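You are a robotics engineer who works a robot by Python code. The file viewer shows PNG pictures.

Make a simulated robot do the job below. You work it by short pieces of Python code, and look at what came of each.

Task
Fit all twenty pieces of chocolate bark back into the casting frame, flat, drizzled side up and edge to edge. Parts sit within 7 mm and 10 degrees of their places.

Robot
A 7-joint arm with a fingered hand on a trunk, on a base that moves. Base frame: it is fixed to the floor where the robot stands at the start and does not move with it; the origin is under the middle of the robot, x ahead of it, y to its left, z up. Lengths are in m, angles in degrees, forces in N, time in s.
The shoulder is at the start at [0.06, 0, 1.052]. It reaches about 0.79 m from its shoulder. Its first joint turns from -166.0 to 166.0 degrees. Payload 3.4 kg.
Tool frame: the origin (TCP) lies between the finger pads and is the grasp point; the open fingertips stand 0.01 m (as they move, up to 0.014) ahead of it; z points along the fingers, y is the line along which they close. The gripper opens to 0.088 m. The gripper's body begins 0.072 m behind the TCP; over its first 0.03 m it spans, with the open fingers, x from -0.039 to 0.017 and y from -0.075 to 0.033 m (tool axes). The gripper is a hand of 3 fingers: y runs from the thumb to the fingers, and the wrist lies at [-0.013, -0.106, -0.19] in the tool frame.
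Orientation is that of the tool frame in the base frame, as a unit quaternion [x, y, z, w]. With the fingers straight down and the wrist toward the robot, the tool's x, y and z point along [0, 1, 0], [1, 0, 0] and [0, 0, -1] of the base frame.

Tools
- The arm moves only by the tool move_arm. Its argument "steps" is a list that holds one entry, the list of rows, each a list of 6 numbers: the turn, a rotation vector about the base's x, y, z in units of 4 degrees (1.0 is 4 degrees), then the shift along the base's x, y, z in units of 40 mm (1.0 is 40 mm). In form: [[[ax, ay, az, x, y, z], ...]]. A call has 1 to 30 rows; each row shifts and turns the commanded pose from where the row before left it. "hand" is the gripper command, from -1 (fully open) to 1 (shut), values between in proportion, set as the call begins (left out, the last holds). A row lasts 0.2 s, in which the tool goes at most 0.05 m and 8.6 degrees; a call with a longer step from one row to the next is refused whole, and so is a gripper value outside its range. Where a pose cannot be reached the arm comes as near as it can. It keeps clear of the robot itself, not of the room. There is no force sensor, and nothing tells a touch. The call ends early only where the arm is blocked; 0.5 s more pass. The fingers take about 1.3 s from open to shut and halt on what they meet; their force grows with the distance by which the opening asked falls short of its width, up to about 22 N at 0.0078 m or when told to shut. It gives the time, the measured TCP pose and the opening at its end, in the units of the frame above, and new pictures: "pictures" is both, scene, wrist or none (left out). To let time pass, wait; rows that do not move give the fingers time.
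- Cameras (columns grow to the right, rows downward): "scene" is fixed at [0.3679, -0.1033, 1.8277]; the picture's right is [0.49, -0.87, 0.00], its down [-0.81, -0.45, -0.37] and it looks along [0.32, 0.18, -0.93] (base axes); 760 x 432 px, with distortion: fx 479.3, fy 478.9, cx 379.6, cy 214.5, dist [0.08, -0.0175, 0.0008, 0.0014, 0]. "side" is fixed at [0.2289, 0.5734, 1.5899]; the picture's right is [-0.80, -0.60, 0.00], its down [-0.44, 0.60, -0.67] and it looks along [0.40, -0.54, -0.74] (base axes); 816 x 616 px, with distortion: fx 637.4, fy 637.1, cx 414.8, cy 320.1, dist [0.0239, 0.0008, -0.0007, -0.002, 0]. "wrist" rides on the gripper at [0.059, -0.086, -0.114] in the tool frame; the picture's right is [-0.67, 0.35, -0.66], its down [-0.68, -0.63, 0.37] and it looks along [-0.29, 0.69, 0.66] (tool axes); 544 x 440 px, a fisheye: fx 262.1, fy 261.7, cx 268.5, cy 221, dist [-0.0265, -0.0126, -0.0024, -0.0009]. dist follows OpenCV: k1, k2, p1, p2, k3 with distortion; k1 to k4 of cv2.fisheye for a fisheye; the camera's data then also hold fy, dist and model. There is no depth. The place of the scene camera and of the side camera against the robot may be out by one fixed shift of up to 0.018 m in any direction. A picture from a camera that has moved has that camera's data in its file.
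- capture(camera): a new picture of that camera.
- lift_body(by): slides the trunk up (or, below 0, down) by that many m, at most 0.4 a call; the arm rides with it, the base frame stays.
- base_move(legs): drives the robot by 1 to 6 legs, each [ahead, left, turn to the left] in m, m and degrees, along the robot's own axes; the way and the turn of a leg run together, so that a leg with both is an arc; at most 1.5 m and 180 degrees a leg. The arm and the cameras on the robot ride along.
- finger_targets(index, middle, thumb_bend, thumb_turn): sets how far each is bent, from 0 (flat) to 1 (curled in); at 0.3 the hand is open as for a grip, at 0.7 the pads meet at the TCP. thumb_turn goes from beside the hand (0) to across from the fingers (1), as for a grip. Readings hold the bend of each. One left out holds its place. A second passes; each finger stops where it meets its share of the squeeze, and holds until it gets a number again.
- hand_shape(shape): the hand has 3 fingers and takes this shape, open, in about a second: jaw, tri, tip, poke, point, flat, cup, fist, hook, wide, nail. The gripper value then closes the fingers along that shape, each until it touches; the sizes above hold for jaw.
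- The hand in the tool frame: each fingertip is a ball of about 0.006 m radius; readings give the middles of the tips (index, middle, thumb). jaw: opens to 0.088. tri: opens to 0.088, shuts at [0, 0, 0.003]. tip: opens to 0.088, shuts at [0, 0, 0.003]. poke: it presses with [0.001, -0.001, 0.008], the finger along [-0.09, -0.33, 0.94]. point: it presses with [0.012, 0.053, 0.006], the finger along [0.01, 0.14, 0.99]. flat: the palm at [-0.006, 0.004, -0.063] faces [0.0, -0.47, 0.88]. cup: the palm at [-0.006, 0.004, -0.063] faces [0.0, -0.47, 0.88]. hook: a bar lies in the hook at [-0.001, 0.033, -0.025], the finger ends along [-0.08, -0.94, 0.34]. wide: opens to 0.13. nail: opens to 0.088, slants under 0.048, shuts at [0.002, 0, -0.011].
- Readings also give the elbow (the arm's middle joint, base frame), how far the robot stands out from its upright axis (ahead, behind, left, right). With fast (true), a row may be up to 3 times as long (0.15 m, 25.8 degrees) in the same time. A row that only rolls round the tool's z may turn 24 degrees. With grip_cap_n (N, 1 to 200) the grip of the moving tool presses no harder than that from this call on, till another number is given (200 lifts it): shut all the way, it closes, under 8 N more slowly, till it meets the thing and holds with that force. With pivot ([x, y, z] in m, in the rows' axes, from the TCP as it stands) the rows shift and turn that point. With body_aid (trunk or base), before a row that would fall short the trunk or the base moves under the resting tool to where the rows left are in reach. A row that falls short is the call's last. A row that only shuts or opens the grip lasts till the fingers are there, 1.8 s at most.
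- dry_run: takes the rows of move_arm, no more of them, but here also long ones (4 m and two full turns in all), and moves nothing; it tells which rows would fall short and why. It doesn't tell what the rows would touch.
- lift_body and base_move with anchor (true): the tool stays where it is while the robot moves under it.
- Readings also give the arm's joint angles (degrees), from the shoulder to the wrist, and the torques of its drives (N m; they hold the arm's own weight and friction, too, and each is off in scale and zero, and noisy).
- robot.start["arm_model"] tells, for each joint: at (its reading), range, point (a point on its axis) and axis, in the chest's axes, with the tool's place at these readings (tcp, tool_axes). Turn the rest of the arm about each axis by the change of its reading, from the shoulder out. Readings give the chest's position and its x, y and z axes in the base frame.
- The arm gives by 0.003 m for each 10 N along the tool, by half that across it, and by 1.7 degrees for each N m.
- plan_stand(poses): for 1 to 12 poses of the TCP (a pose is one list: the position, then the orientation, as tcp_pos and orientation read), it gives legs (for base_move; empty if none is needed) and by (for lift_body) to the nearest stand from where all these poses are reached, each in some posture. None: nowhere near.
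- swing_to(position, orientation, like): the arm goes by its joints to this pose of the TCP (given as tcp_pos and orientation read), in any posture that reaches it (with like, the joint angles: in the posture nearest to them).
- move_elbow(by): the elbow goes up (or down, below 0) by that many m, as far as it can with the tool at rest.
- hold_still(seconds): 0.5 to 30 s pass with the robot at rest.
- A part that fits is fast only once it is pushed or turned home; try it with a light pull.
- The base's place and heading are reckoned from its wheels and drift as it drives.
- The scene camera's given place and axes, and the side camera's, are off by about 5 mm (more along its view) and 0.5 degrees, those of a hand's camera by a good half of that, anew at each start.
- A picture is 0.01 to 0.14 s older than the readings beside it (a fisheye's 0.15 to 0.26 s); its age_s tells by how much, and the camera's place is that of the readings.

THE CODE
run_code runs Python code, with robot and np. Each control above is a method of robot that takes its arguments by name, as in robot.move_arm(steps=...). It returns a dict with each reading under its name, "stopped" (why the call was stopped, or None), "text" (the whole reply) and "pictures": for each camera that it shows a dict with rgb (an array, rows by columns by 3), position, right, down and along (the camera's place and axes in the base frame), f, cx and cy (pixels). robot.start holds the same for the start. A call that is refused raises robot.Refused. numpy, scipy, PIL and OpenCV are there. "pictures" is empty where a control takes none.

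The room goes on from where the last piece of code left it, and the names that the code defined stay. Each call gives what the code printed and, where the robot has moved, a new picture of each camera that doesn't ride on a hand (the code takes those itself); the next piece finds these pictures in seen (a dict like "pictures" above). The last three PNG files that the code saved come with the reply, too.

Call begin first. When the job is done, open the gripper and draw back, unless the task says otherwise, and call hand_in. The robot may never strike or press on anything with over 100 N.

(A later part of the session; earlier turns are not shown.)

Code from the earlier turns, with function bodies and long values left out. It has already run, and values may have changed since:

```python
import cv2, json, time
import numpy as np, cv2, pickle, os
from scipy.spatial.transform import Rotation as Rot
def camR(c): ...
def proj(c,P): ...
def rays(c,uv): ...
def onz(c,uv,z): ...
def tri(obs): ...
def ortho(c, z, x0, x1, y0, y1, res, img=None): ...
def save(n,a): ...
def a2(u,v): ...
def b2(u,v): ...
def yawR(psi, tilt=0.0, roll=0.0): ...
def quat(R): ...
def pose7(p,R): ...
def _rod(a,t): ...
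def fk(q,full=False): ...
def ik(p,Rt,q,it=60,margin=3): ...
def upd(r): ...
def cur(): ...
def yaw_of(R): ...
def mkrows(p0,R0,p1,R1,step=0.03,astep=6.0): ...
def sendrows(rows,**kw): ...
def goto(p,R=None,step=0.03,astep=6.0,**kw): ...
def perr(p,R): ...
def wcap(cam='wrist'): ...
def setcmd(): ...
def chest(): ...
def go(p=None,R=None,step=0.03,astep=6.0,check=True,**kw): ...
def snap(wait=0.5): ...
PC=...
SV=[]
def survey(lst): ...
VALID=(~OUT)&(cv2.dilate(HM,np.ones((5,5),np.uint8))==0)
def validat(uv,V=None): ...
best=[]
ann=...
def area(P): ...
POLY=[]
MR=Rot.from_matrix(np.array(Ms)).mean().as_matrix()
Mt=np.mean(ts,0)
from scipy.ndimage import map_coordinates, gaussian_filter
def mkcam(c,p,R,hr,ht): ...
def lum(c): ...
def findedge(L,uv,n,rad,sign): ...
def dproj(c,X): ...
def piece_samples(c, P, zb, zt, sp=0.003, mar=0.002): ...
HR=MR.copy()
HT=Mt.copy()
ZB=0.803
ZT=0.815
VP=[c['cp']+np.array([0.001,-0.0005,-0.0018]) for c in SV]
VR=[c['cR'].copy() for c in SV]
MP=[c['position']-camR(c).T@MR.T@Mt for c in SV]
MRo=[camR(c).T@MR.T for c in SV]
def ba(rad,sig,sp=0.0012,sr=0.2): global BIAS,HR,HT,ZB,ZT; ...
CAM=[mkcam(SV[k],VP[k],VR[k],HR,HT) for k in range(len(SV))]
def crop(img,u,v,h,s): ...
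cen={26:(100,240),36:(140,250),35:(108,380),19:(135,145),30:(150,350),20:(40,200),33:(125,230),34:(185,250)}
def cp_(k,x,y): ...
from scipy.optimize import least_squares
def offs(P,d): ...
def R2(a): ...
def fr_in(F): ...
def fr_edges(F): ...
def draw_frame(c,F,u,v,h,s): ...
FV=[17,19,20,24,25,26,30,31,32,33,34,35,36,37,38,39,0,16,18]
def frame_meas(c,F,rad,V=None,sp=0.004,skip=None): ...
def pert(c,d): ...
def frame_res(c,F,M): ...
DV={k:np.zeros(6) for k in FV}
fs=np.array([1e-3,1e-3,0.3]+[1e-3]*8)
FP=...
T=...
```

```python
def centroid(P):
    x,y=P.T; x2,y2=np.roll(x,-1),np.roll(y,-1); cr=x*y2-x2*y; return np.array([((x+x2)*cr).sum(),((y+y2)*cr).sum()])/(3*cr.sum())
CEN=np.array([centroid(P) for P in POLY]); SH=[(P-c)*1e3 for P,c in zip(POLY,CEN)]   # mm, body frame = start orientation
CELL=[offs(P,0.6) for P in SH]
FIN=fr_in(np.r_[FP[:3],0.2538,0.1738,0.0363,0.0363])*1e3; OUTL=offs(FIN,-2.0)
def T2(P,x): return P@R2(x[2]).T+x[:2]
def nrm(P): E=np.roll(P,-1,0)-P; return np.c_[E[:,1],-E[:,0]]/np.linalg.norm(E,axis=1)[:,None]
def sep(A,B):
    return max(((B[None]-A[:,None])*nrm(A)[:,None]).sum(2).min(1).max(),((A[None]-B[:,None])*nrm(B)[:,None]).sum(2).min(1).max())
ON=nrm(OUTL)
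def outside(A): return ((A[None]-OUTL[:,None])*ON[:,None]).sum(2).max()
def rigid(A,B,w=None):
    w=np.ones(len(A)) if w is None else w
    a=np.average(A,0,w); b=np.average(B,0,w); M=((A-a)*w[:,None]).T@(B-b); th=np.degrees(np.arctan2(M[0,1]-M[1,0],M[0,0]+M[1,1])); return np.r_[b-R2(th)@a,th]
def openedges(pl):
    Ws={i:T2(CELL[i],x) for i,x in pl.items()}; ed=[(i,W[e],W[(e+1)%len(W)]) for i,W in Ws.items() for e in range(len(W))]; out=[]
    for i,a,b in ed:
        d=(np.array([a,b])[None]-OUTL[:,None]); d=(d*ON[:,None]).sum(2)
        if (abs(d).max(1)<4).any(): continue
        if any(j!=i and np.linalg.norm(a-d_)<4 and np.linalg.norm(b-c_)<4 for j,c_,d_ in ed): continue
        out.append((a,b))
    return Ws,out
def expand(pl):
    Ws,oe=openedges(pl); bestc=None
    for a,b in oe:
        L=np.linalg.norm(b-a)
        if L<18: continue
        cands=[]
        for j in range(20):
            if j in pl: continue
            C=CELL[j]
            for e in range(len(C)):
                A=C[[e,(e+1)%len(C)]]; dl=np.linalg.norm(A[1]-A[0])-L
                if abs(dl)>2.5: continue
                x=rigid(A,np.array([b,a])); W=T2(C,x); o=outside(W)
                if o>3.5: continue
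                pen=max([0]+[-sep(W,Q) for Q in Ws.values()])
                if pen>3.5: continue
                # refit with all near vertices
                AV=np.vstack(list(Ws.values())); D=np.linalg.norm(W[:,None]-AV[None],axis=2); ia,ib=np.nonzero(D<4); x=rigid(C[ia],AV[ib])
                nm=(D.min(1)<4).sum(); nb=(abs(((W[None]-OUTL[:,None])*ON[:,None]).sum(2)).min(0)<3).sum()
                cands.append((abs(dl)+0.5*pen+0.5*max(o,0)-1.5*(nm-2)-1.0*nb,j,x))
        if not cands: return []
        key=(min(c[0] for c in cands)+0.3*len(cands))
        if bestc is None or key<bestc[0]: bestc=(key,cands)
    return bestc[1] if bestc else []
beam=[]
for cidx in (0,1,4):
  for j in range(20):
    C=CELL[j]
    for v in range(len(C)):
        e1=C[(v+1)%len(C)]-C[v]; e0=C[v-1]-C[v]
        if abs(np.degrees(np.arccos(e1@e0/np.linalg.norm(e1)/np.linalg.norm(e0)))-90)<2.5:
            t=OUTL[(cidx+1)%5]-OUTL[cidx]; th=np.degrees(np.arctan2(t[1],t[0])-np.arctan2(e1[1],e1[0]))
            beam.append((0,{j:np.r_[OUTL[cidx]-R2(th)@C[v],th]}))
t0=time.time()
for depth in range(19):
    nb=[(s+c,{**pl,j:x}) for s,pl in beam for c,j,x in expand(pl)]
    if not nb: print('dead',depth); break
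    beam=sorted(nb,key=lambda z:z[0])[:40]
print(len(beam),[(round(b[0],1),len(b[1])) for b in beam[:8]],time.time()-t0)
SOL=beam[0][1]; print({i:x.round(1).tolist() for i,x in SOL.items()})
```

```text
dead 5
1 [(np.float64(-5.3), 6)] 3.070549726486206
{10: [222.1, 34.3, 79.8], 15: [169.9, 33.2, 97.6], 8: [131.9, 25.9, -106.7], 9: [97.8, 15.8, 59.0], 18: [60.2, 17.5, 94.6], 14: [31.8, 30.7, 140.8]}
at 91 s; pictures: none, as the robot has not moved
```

```python
# textures in body frame (mm), 0.25 mm/px, +-45 mm
TR=0.25; TN=360
gx,gy=np.meshgrid((np.arange(TN)-TN/2+0.5)*TR,(np.arange(TN)-TN/2+0.5)*TR)
TEX=[]
for i in range(20):
    X=np.stack([CEN[i,0]+gx/1e3,CEN[i,1]+gy/1e3,np.full_like(gx,ZT)],-1); cand=[]
    for k,c in enumerate(CAM):
        uv=proj(c,np.c_[POLY[i],np.full(len(POLY[i]),ZT)])
        if validat(uv).all() and validat(proj(c,X[::6,::6]))[np.array([[cv2.pointPolygonTest(SH[i].astype(np.float32),(float(a),float(b)),False)>0 for a,b in zip(r1,r2)] for r1,r2 in zip(gx[::6,::6],gy[::6,::6])])].all():
            uv2=proj(c,X).astype(np.float32); t=cv2.remap(c['rgb'],uv2[...,0],uv2[...,1],cv2.INTER_CUBIC)
            m=np.zeros((TN,TN),np.uint8); cv2.fillPoly(m,[np.round(SH[i]/TR+TN/2-0.5).astype(np.int32)],1)
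            bl=np.median(t[m>0][:,2]); cand.append((cv2.contourArea(uv.astype(np.float32))*(1 if bl<60 else 0.3),k,t))
    cand.sort(key=lambda z:-z[0]); TEX.append(cand[0][2])
def render(pl,s=4,lab=True,pad=15):
    Wd,Hh=int((254+2*pad)*s),int((174+2*pad)*s); im=np.full((Hh,Wd,3),200,np.uint8)
    U,V=np.meshgrid((np.arange(Wd)+0.5)/s-pad,174+pad-(np.arange(Hh)+0.5)/s); Q=np.stack([U,V],-1)
    px=lambda P:np.round(np.c_[(P[:,0]+pad)*s,(174+pad-P[:,1])*s]-0.5).astype(np.int32)
    for i,x in pl.items():
        B=((Q-x[:2])@R2(x[2])/TR+TN/2-0.5).astype(np.float32); t=cv2.remap(TEX[i],B[...,0],B[...,1],cv2.INTER_LINEAR)
        m=np.zeros((Hh,Wd),np.uint8); cv2.fillPoly(m,[px(T2(SH[i],x))],1); im[m>0]=t[m>0]
    if lab:
        for i,x in pl.items(): cv2.putText(im,str(i),tuple(int(v) for v in px(x[None,:2])[0]+[-12,8]),0,0.8,(0,255,255),2)
    cv2.polylines(im,[px(FIN)],True,(0,0,0),1)
    return im,px
save('a.png',render(SOL)[0])
for i,P in enumerate(CELL):
    E=np.roll(P,-1,0)-P; L=np.linalg.norm(E,axis=1); a=np.degrees(np.arctan2(E[:,1],E[:,0])); ang=180-((a-np.roll(a,1))%360)
    print(i,' '.join('<%.0f> %.1f'%(x,l) for x,l in zip(ang,L)))
```

```text
0 <96> 49.7 <80> 57.5 <102> 18.6 <139> 32.4 <122> 37.5
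1 <104> 29.4 <119> 29.1 <123> 29.2 <129> 22.4 <129> 23.0 <117> 41.4
2 <98> 49.6 <83> 10.1 <144> 35.3 <106> 30.6 <109> 22.5
3 <81> 42.7 <108> 15.0 <105> 43.0 <121> 6.6 <125> 35.4
4 <83> 46.2 <128> 23.6 <120> 36.7 <127> 41.1 <81> 64.6
5 <124> 29.7 <112> 27.4 <113> 37.6 <96> 33.0 <131> 13.0 <142> 22.9
6 <136> 34.3 <107> 19.6 <134> 38.7 <113> 46.1 <78> 36.2 <152> 18.8
7 <114> 41.6 <129> 17.8 <123> 33.7 <131> 27.5 <129> 30.9 <115> 21.3 <159> 22.7
8 <91> 22.9 <133> 20.9 <128> 32.5 <111> 33.7 <77> 54.0
9 <91> 30.4 <90> 40.7 <69> 33.0 <110> 28.8
10 <129> 57.2 <92> 57.7 <90> 60.9 <99> 47.7 <129> 17.2
11 <111> 22.2 <124> 34.7 <113> 41.0 <87> 41.9 <106> 40.4
12 <118> 14.9 <123> 41.5 <116> 46.6 <97> 46.4 <87> 62.5
13 <137> 27.8 <86> 39.1 <135> 49.3 <138> 8.8 <94> 48.6 <129> 33.3
14 <90> 53.7 <67> 38.6 <103> 39.0 <100> 28.5
15 <129> 53.9 <104> 39.6 <87> 57.6 <102> 41.6 <118> 14.0
16 <146> 51.1 <127> 22.4 <140> 13.8 <127> 29.1 <104> 64.4 <75> 9.7
17 <106> 40.3 <100> 21.8 <115> 34.5 <105> 29.2 <114> 23.7
18 <48> 53.4 <89> 28.9 <124> 20.7 <98> 54.1
19 <98> 43.7 <138> 10.0 <95> 46.3 <79> 37.7 <130> 16.1
at 91 s; pictures: a.png
```

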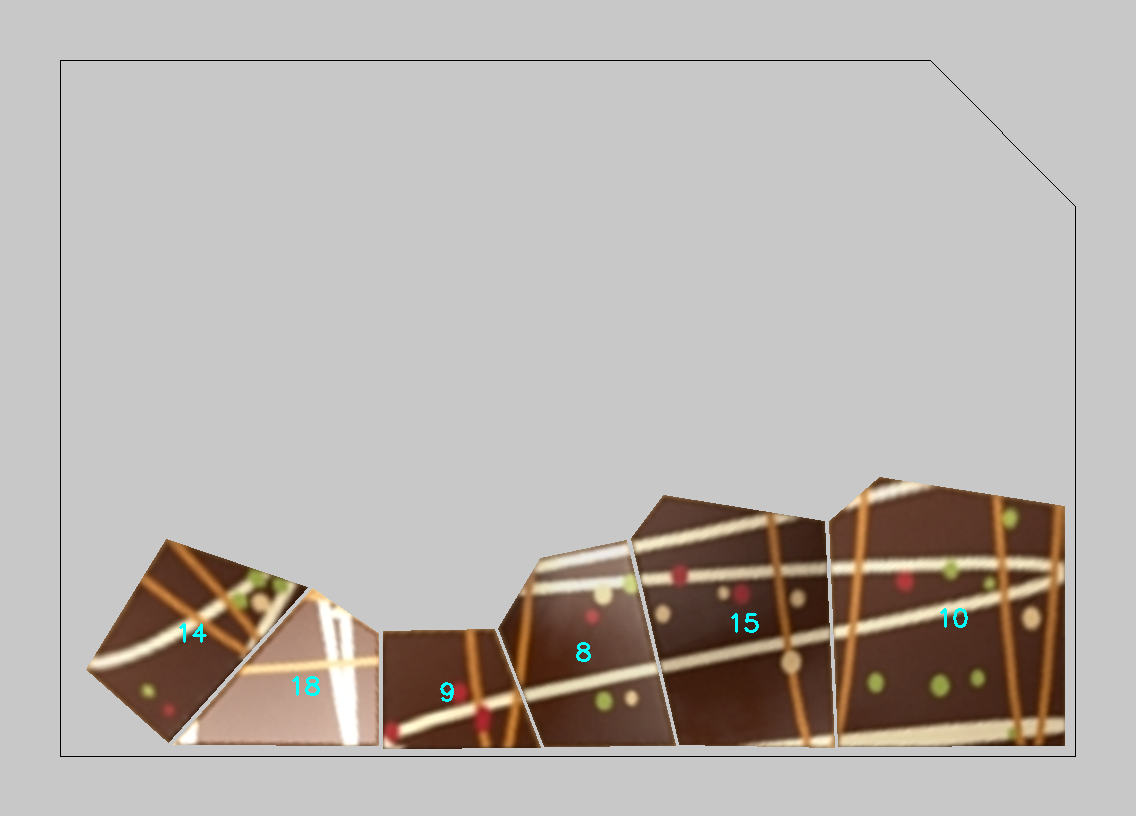

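```python
def expand(pl):
    Ws,oe=openedges(pl); allc=[]
    AV=np.vstack(list(Ws.values()))
    for a,b in oe:
        L=np.linalg.norm(b-a)
        if L<15: continue
        for j in range(20):
            if j in pl: continue
            C=CELL[j]
            for e in range(len(C)):
                A=C[[e,(e+1)%len(C)]]; dl=np.linalg.norm(A[1]-A[0])-L
                if abs(dl)>3.5: continue
                x=rigid(A,np.array([b,a])); W=T2(C,x)
                D=np.linalg.norm(W[:,None]-AV[None],axis=2); ia,ib=np.nonzero(D<4); x=rigid(C[ia],AV[ib]); W=T2(C,x)
                o=outside(W)
                if o>4: continue
                pen=max([0]+[-sep(W,Q) for Q in Ws.values()])
                if pen>4: continue
                nm=(D.min(1)<4).sum(); nb=(abs(((W[None]-OUTL[:,None])*ON[:,None]).sum(2)).min(0)<3).sum()
                allc.append((abs(dl)*0.7+0.5*pen+0.5*max(o,0)-2*(nm-2)-1.2*nb,j,x))
    allc.sort(key=lambda z:z[0]); out=[]
    for c in allc:
        if not any(c[1]==d[1] and np.linalg.norm(c[2][:2]-d[2][:2])<5 for d in out): out.append(c)
    return out[:4]
pl={}
for i in (10,15,8,9):
    x=SOL[i]; p=R2(-90)@(x[:2]-OUTL[1])+OUTL[0]+[0,-0.5]; pl[i]=np.r_[p,x[2]-90]
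beam=[(0,pl)]
for depth in range(16):
    nb=[(s+c,{**pl,j:x}) for s,pl in beam for c,j,x in expand(pl)]
    if not nb: print('dead',depth); break
    nb.sort(key=lambda z:z[0]); seen_=set(); beam=[]
    for s,p in nb:
        key=tuple(sorted((i,round(x[0]/10),round(x[1]/10)) for i,x in p.items()))
        if key not in seen_: seen_.add(key); beam.append((s,p))
        if len(beam)>=15: break
print([(round(float(b[0]),1),len(b[1])) for b in beam[:8]])
SOL1=beam[0][1]; save('a.png',render(SOL1)[0])
```

```text
dead 15
[(-26.5, 19)]
at 91 s; pictures: a.png
```

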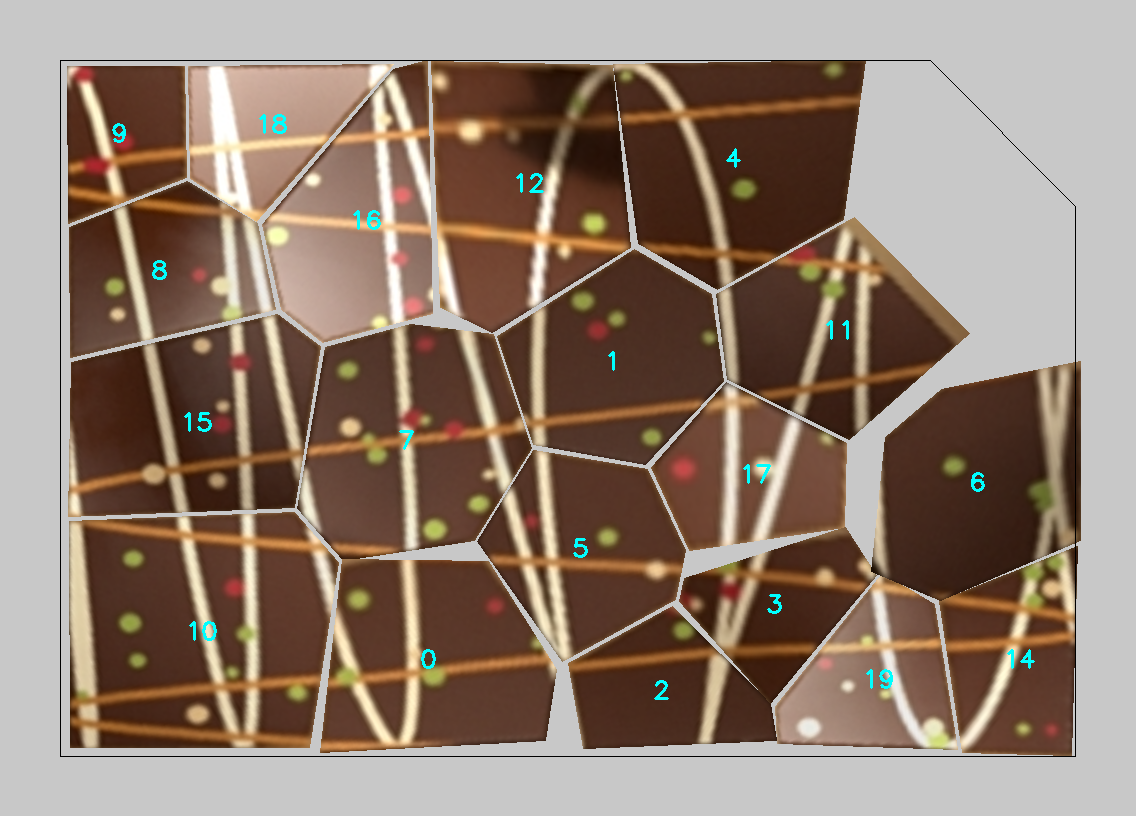

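```python
POLY=[]
for i,a in enumerate(ann):
    a=np.array(a,float)-[320*(i%5),320*(i//5)]+0.5
    P=np.c_[PC[i,0]+0.048-a[:,1]*0.0003,PC[i,1]+0.048-a[:,0]*0.0003,np.full(len(a),0.815)]
    P=onz(CAM[best[i]],proj(SV[best[i]],P),ZT)[:,:2]
    if area(P)<0: P=P[::-1].copy()
    POLY.append(P)
for rad,sig in [(2.5,1),(2,1),(2,0.8),(2,0.8),(1.5,0.6),(1.5,0.6),(1.5,0.5)]: ba(rad,sig)
CAM=[mkcam(SV[k],VP[k],VR[k],HR,HT) for k in range(len(SV))]
def showpolys():
    tiles=[]
    for i,P in enumerate(POLY):
        pc=centroid(P); t=ortho(CAM[best[i]],ZT,pc[0]-0.044,pc[0]+0.044,pc[1]-0.044,pc[1]+0.044,0.000275).copy()
        t=(255*(t/255.)**0.7).astype(np.uint8)
        q=np.c_[pc[1]+0.044-P[:,1],pc[0]+0.044-P[:,0]]/0.000275-0.5
        cv2.polylines(t,[np.round(q*16).astype(np.int32)],True,(0,255,255),1,cv2.LINE_AA,4)
        cv2.putText(t,'%d'%i,(4,16),0,0.55,(0,0,255),2); tiles.append(t[:320,:320])
    save('a.png',np.vstack([np.hstack(tiles[i:i+5]) for i in range(0,20,5)]))
showpolys()
```

```text
2.5 8524 mad 0.413 z 0.8023 0.8145 HT [-2.31 -0.01 -4.36] [-0.03 -0.16  0.17] [-0.04  0.26 -0.16]
2 8809 mad 0.165 z 0.8023 0.8144 HT [-2.32  0.07 -4.37] [-0.02 -0.16  0.18] [-0.05  0.29 -0.19]
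2 8857 mad 0.155 z 0.8023 0.8144 HT [-2.3   0.05 -4.36] [-0.02 -0.16  0.18] [-0.05  0.29 -0.18]
2 8875 mad 0.154 z 0.8023 0.8144 HT [-2.3   0.05 -4.36] [-0.02 -0.16  0.18] [-0.06  0.3  -0.19]
1.5 8702 mad 0.147 z 0.8023 0.8144 HT [-2.28  0.03 -4.35] [-0.03 -0.16  0.18] [-0.07  0.3  -0.17]
1.5 8701 mad 0.143 z 0.8023 0.8144 HT [-2.26  0.02 -4.34] [-0.03 -0.16  0.18] [-0.07  0.3  -0.17]
1.5 8736 mad 0.143 z 0.8022 0.8144 HT [-2.25 -0.   -4.32] [-0.03 -0.16  0.18] [-0.07  0.3  -0.16]
at 91 s; pictures: a.png
```

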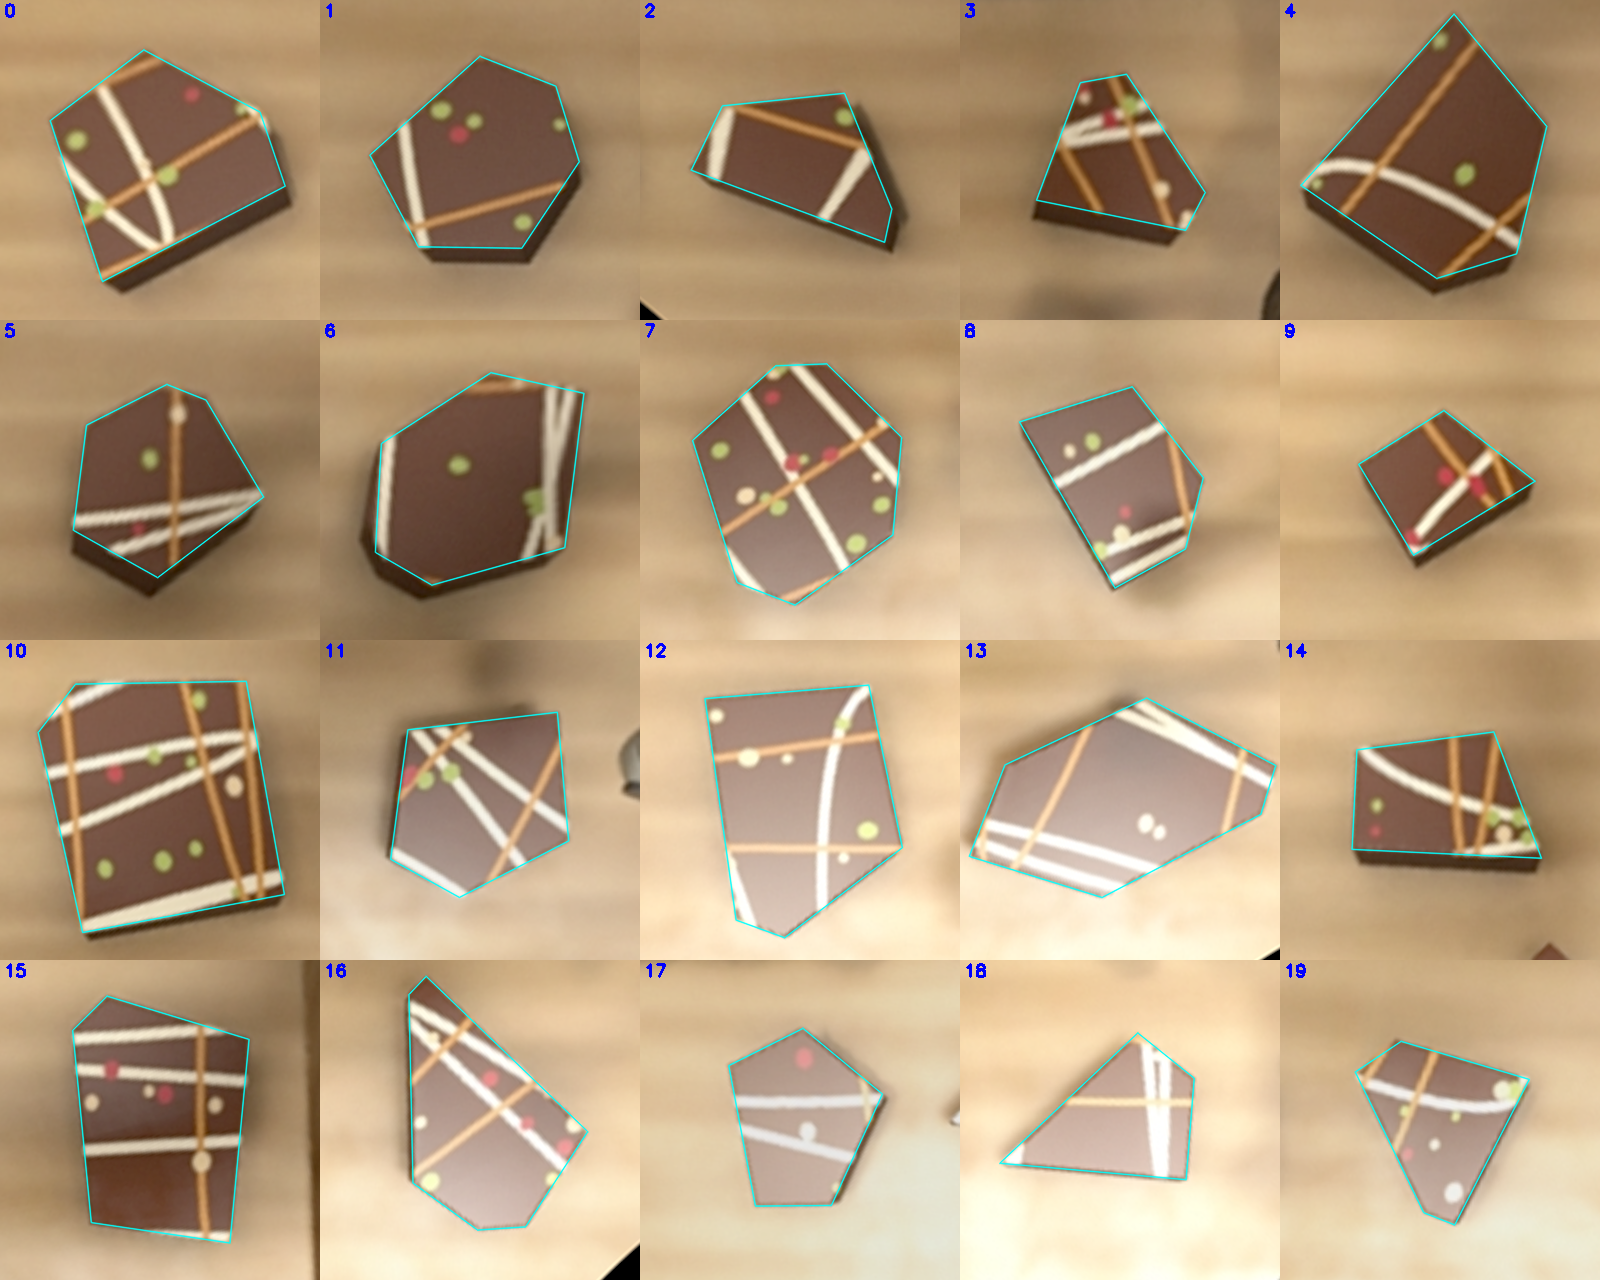

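```python
CEN=np.array([centroid(P) for P in POLY]); SH=[(P-c)*1e3 for P,c in zip(POLY,CEN)]; CELL=[offs(P,0.6) for P in SH]
def mktex(i,cams=None):
    X=np.stack([CEN[i,0]+gx/1e3,CEN[i,1]+gy/1e3,np.full_like(gx,ZT)],-1); cand=[]
    m=np.zeros((TN,TN),np.uint8); cv2.fillPoly(m,[np.round(SH[i]/TR+TN/2-0.5).astype(np.int32)],1)
    for k,c in enumerate(CAM):
        uv=proj(c,np.c_[POLY[i],np.full(len(POLY[i]),ZT)])
        if validat(uv).all() and validat(proj(c,X[m>0][::20])).all():
            uv2=proj(c,X).astype(np.float32); t=cv2.remap(c['rgb'],uv2[...,0],uv2[...,1],cv2.INTER_CUBIC)
            bl=np.median(t[m>0][:,2]); cand.append((cv2.contourArea(uv.astype(np.float32))*(1 if bl<60 else 0.3),k,t))
    cand.sort(key=lambda z:-z[0]); return cand[0][2]
TEX=[mktex(i) for i in range(20)]
SOL=dict(SOL1); SOL[6]=SOL[6]+[-5,0,0]
bb=None
for th in range(0,360,3):
    W=T2(CELL[13],np.array([226,128,th])); sc_=outside(W)+sum(max(0,-sep(W,T2(CELL[j],SOL[j]))) for j in (4,11,6))
    if bb is None or sc_<bb[0]: bb=(sc_,th)
print(bb); SOL[13]=np.array([226,128,bb[1]],float)
def pairs(S,tol=7):
    W={i:T2(SH[i],S[i]) for i in S}; pr=[]; rm=[]
    for i in S:
        Ni=nrm(W[i])
        for e in range(len(W[i])):
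            a,b=W[i][e],W[i][(e+1)%len(W[i])]; found=False
            for f in range(5):
                if ON[f]@Ni[e]>0.97 and abs(((a+b)/2-FIN[f])@ON[f])<tol+2: rm.append((i,e,f)); found=True
            for j in S:
                if j==i: continue
                Nj=nrm(W[j])
                for f in range(len(W[j])):
                    c,d=W[j][f],W[j][(f+1)%len(W[j])]
                    if Ni[e]@Nj[f]<-0.95 and np.linalg.norm((a+b-c-d)/2)<tol+1: pr.append((i,e,j,f)); found=True
            if not found: print('unmatched',i,e,np.linalg.norm(b-a).round(1))
    return pr,rm
for it in range(2):
    PR,RM=pairs(SOL)
    def res(z):
        X=z[:60].reshape(20,3); W=[T2(SH[i],X[i]) for i in range(20)]; N=[nrm(w) for w in W]; r=[]
        for i,e,j,f in PR:
            a,b=W[i][e],W[i][(e+1)%len(W[i])]; c,d=W[j][f],W[j][(f+1)%len(W[j])]
            n=N[i][e]-N[j][f]; n/=np.linalg.norm(n)
            r+=[(d-a)@n-z[60],(c-b)@n-z[60],0.3*((a+b-c-d)/2)@[n[1],-n[0]]]
        for i,e,f in RM: r+=[1.4*((FIN[f]-W[i][k%len(W[i])])@ON[f]-z[61]) for k in (e,e+1)]
        return np.array(r)
    o=least_squares(res,np.r_[np.array([SOL[i] for i in range(20)]).ravel(),1.2,2.6],loss='soft_l1',f_scale=0.3)
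    SOL={i:o.x[3*i:3*i+3] for i in range(20)}; print(o.x[60:],np.std(o.fun),abs(o.fun).max())
im,px=render(SOL); save('a.png',im)
for i in range(20): print(i,SOL[i].round(1),'start',CEN[i].round(4),'turn',round((SOL[i][2]+FP[2]+180)%360-180))
pickle.dump(dict(POLY=POLY,CEN=CEN,SH=SH,SOL=SOL,FP=FP,FIN=FIN,HR=HR,HT=HT,MR=MR,Mt=Mt,ZB=ZB,ZT=ZT,TEX=TEX,VALID=VALID,PR=PR,RM=RM),open('model.pkl','wb'))
```

```text
(np.float64(13.05165895337574), 198)
unmatched 11 3 41.4
unmatched 4 3 40.0
unmatched 3 1 11.7
unmatched 13 4 40.0
unmatched 13 5 43.1
[1.04647765 1.92197889] 0.37965669663877316 2.9788733572155346
unmatched 3 1 11.7
[0.97908713 1.97935337] 0.38240329497704195 3.0782046373728447
0 [92.4 24.2 62.4] start [0.849  0.3166] turn -46
1 [139.   97.5  80.6] start [0.8684 0.1993] turn -28
2 [148.   15.1 110.5] start [0.8704 0.1173] turn 2
3 [177.3  37.4 154.1] start [0.8893 0.0173] turn 46
4 [168.9 147.8  41.5] start [ 0.873  -0.0761] turn -67
5 [130.4  51.2  -3.1] start [ 0.8818 -0.1714] turn -112
6 [225.9  70.4  97.5] start [ 0.865  -0.2605] turn -11
7 [87.  78.8 63. ] start [0.7859 0.0327] turn -46
8 [  25.5  120.9 -197.2] start [0.6945 0.042 ] turn 54
9 [ 15.8 154.9 -31.3] start [ 0.697  -0.0401] turn -140
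10 [ 34.   31.  -10.4] start [ 0.7236 -0.1403] turn -119
11 [191.8 103.7  35.8] start [ 0.7307 -0.2598] turn -73
12 [116.1 142.   85.4] start [0.5988 0.036 ] turn -23
13 [224.7 133.7 197.4] start [ 0.6145 -0.0758] turn 89
14 [ 237.1   25.5 -177.2] start [ 0.6314 -0.173 ] turn 74
15 [32.7 83.   7.5] start [ 0.5921 -0.3029] turn -101
16 [ 75.4 132.9  47.5] start [ 0.5528 -0.2179] turn -61
17 [172.7  69.  177.3] start [0.505  0.0207] turn 69
18 [ 51.8 157.2 -84.6] start [ 0.5161 -0.0529] turn 167
19 [202.4  18.7  27.1] start [ 0.5199 -0.1277] turn -81
at 91 s; pictures: a.png
```

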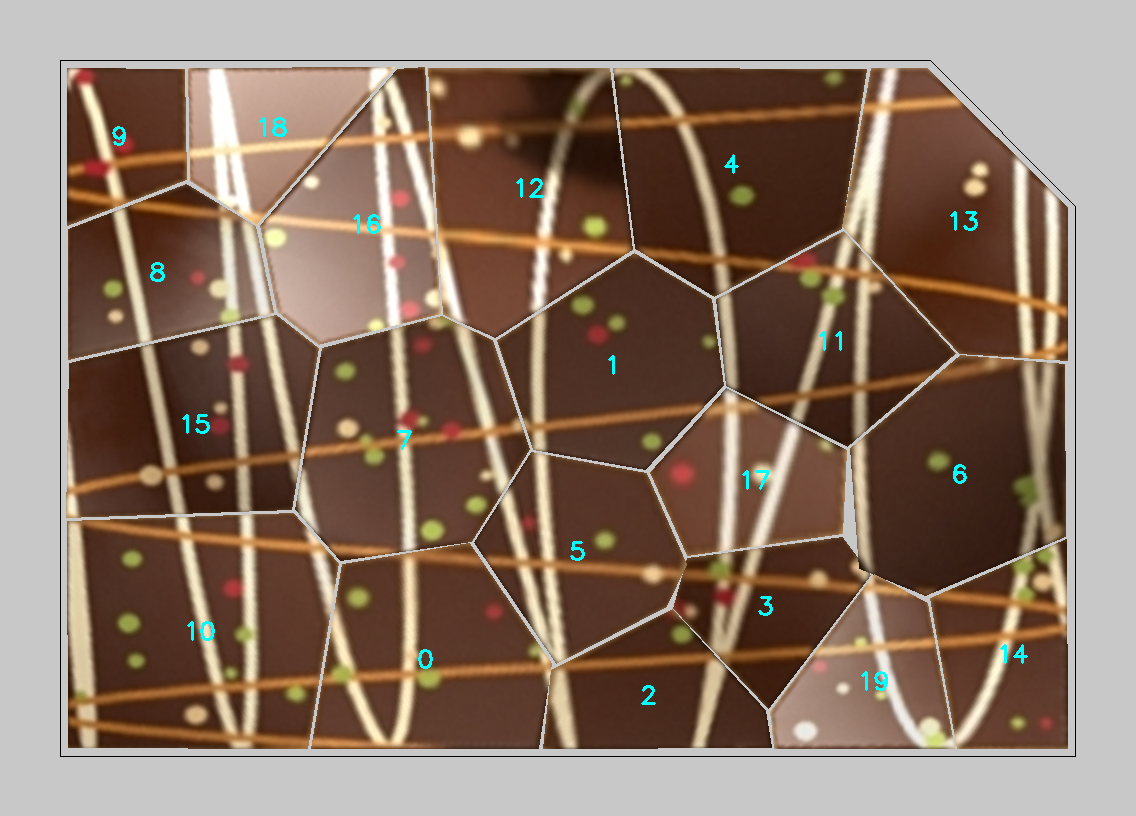

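```python
n0=len(SV)
for p,a,t,rl in [([0.70,-0.05,0.90],0,25,0),([0.74,-0.12,0.89],0,35,0),([0.76,-0.2,0.89],-15,35,0),([0.70,-0.1,0.90],0,0,25),([0.68,-0.06,0.90],0,0,-25),([0.70,-0.08,0.90],10,-20,0),([0.66,-0.1,0.90],10,-20,-20),([0.72,-0.05,0.90],20,25,-25),([0.72,-0.1,0.90],0,20,25)]:
    R=yawR(a,t,rl); cam=np.array(p)+R@HT
    if cam[2]<0.89: print('skip',p,cam); continue
    try: go(p,R)
    except RuntimeError as e: print(str(e)[:200]); continue
    c=snap(); SV.append(c); print(p,cam.round(3),R[:,2].round(2))
    MP.append(c['position']-camR(c).T@MR.T@Mt); MRo.append(camR(c).T@MR.T); VP.append(MP[-1].copy()); VR.append(MRo[-1].copy())
go([0.68,-0.05,0.90],yawR(0))
P=POLY[6]; print(((P-CEN[6])*1e3).round(1))
```

```text
[0.7, -0.05, 0.9] [0.674 0.007 1.043] [-0.42  0.   -0.91]
[0.74, -0.12, 0.89] [ 0.739 -0.063  1.035] [-0.57  0.   -0.82]
dry: would fall short: row 2, 3 (row 2: the arm is stretched; short by 0.025 m and 4.0 degrees; no clear posture reaches the last pose from here; it does with the base 0.1 m ahead and 0.0 to the left;
[0.7, -0.1, 0.9] [ 0.616 -0.098  1.031] [ 0.    0.42 -0.91]
[0.68, -0.06, 0.9] [0.596 0.042 0.983] [ 0.   -0.42 -0.91]
[0.7, -0.08, 0.9] [ 0.572 -0.045  0.983] [ 0.34  0.06 -0.94]
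[0.66, -0.1, 0.9] [ 0.528 -0.04   0.958] [ 0.39 -0.26 -0.88]
[0.72, -0.05, 0.9] [0.657 0.046 1.006] [-0.27 -0.5  -0.82]
[0.72, -0.1, 0.9] [ 0.681 -0.108  1.051] [-0.34  0.4  -0.85]
[[ 10.   27.1]
 [-19.9  28.8]
 [-28.9  13.2]
 [-18.6 -23.3]
 [ 23.8 -28.6]
 [ 29.5  -3. ]]
at 112 s; pictures: scene, side
```

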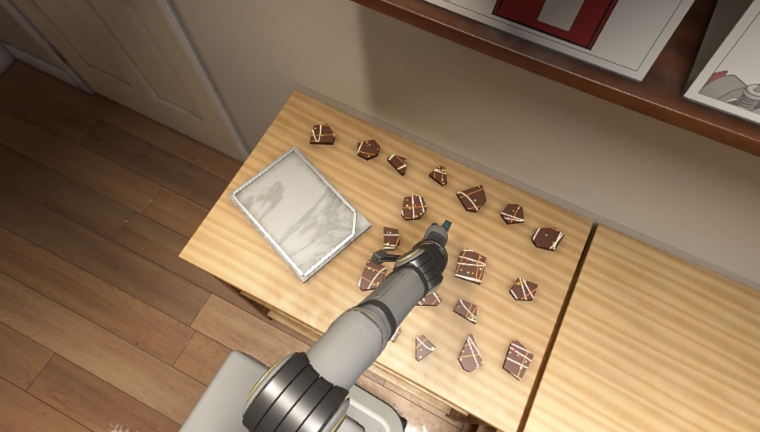

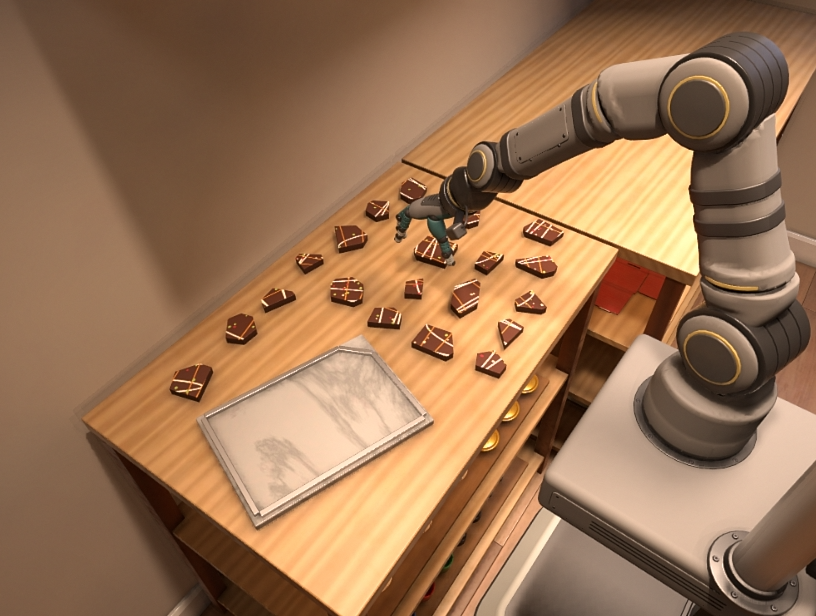

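```python
x=SOL[6]; nv=(np.array([[198.0,55.2],[204.2,45.6]])-x[:2])@R2(x[2])/1e3+CEN[6]
POLY[6]=np.vstack([POLY[6][:1],nv,POLY[6][2:]]); voff=np.cumsum([0]+[len(P) for P in POLY]); NV=voff[-1]
import io,contextlib
for j,(rad,sig) in enumerate([(3,1.5)]*3+[(2,0.8)]*12+[(1.5,0.5)]*10):
    if j%4==0 or j==24: ba(rad,sig)
    else:
        with contextlib.redirect_stdout(io.StringIO()): ba(rad,sig)
HS={}
for shape in ('jaw','tri','nail','tip'):
    upd(robot.hand_shape(shape=shape)); HS[shape]=[]
    for h in ((-1,-0.6,-0.3,0,0.3,0.6,1) if shape=='jaw' else (-0.5,0,0.4)):
        r=upd(robot.move_arm(steps=[[[0]*6]],hand=h,grip_cap_n=10)); r=upd(robot.hold_still(seconds=0.5))
        HS[shape].append((h,r['opening'],np.array(r['fingertips']),wcap()))
        print(shape,h,r['opening'],r['bend'],(np.array(r['fingertips'])*1e3).round(1).tolist())
upd(robot.hand_shape(shape='jaw'))
T=[crop(HS[s][k][3]['rgb'],255,270,80,2.5) for s,k in [('jaw',1),('jaw',3),('jaw',4),('jaw',6),('tri',1),('nail',1),('nail',2),('tip',1)]]
save('a.png',np.vstack([np.hstack(T[:4]),np.hstack(T[4:])]))
```

```text
3 12448 mad 0.215 z 0.8016 0.8137 HT [-2.3   0.15 -3.79] [ 0.   -0.14  0.18] [-0.07  0.24 -0.28]
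2 12396 mad 0.155 z 0.8012 0.8132 HT [-2.24  0.19 -3.29] [ 0.   -0.16  0.18] [-0.03  0.3  -0.2 ]
2 12375 mad 0.153 z 0.8011 0.8132 HT [-2.23  0.19 -3.24] [-0.   -0.16  0.18] [-0.04  0.31 -0.18]
2 12377 mad 0.153 z 0.8011 0.8132 HT [-2.21  0.17 -3.23] [-0.   -0.16  0.18] [-0.04  0.31 -0.18]
1.5 12174 mad 0.146 z 0.8011 0.8132 HT [-2.21  0.15 -3.2 ] [-0.01 -0.16  0.18] [-0.06  0.31 -0.16]
1.5 12185 mad 0.145 z 0.801 0.8132 HT [-2.2   0.16 -3.19] [-0.01 -0.16  0.18] [-0.06  0.32 -0.15]
1.5 12152 mad 0.144 z 0.801 0.8132 HT [-2.2   0.15 -3.2 ] [-0.01 -0.16  0.18] [-0.06  0.31 -0.15]
jaw -1 0.0877 [0.3, 0.3, 0.3, 0.97] [[4.5, 48.3, 2.0], [-9.7, 51.0, 3.4], [0.1, -49.8, 0.7]]
jaw -0.6 0.0727 [0.38, 0.38, 0.37, 0.98] [[4.5, 40.6, 4.3], [-8.5, 41.1, 3.1], [0.1, -41.4, 2.8]]
jaw -0.3 0.0559 [0.44, 0.44, 0.45, 0.99] [[4.3, 34.9, 3.0], [-8.9, 34.9, 3.4], [0.0, -35.3, 1.8]]
jaw 0 0.0438 [0.5, 0.5, 0.5, 1.0] [[5.2, 27.5, 3.1], [-9.0, 28.8, 2.2], [0.2, -27.7, 2.2]]
jaw 0.3 0.031 [0.57, 0.57, 0.55, 1.0] [[4.8, 20.7, 3.1], [-9.0, 20.8, 3.0], [0.1, -21.0, 2.2]]
jaw 0.6 0.0174 [0.62, 0.62, 0.63, 1.0] [[5.7, 15.3, 2.4], [-9.4, 14.8, 2.5], [-0.6, -15.6, 3.0]]
jaw 1 0.0001 [0.7, 0.71, 0.7, 1.0] [[4.3, 4.3, 3.1], [-8.9, 0.7, 2.9], [0.3, -1.1, 2.2]]
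tri -0.5 0.0667 [0.4, 0.4, 0.4, 0.99] [[7.5, 39.3, 3.7], [-7.7, 38.8, 3.2], [-0.6, -40.0, 2.7]]
tri 0 0.0444 [0.49, 0.5, 0.51, 1.0] [[6.7, 28.7, 3.8], [-8.1, 28.1, 3.4], [0.4, -29.0, 2.9]]
tri 0.4 0.0267 [0.58, 0.58, 0.57, 1.0] [[7.4, 19.4, 3.4], [-7.8, 18.9, 3.5], [-0.1, -18.9, 1.6]]
nail -0.5 0.0657 [0.42, 0.93, 0.38, 1.0] [[-0.5, 38.1, -0.2], [-8.5, -3.1, -38.1], [0.0, -40.0, -0.9]]
nail 0 0.043 [0.57, 0.93, 0.38, 1.0] [[-0.3, 28.2, -11.1], [-7.2, -2.5, -39.9], [-0.1, -29.7, -11.4]]
nail 0.4 0.0266 [0.7, 0.93, 0.5, 1.0] [[1.7, 19.5, -10.6], [-7.1, -3.2, -40.6], [0.9, -19.1, -11.2]]
tip -0.5 0.0673 [0.4, 0.93, 0.38, 1.0] [[-0.4, 37.2, 4.1], [-7.1, -3.2, -40.6], [1.0, -40.2, 2.5]]
tip 0 0.0437 [0.49, 0.93, 0.5, 1.0] [[0.2, 28.2, 4.1], [-7.1, -3.2, -40.6], [0.6, -28.5, 2.8]]
tip 0.4 0.0293 [0.58, 0.93, 0.56, 1.0] [[0.1, 19.2, 3.1], [-6.2, -2.6, -39.2], [-0.2, -20.4, 1.7]]
at 145 s; pictures: scene, side, a.png
```

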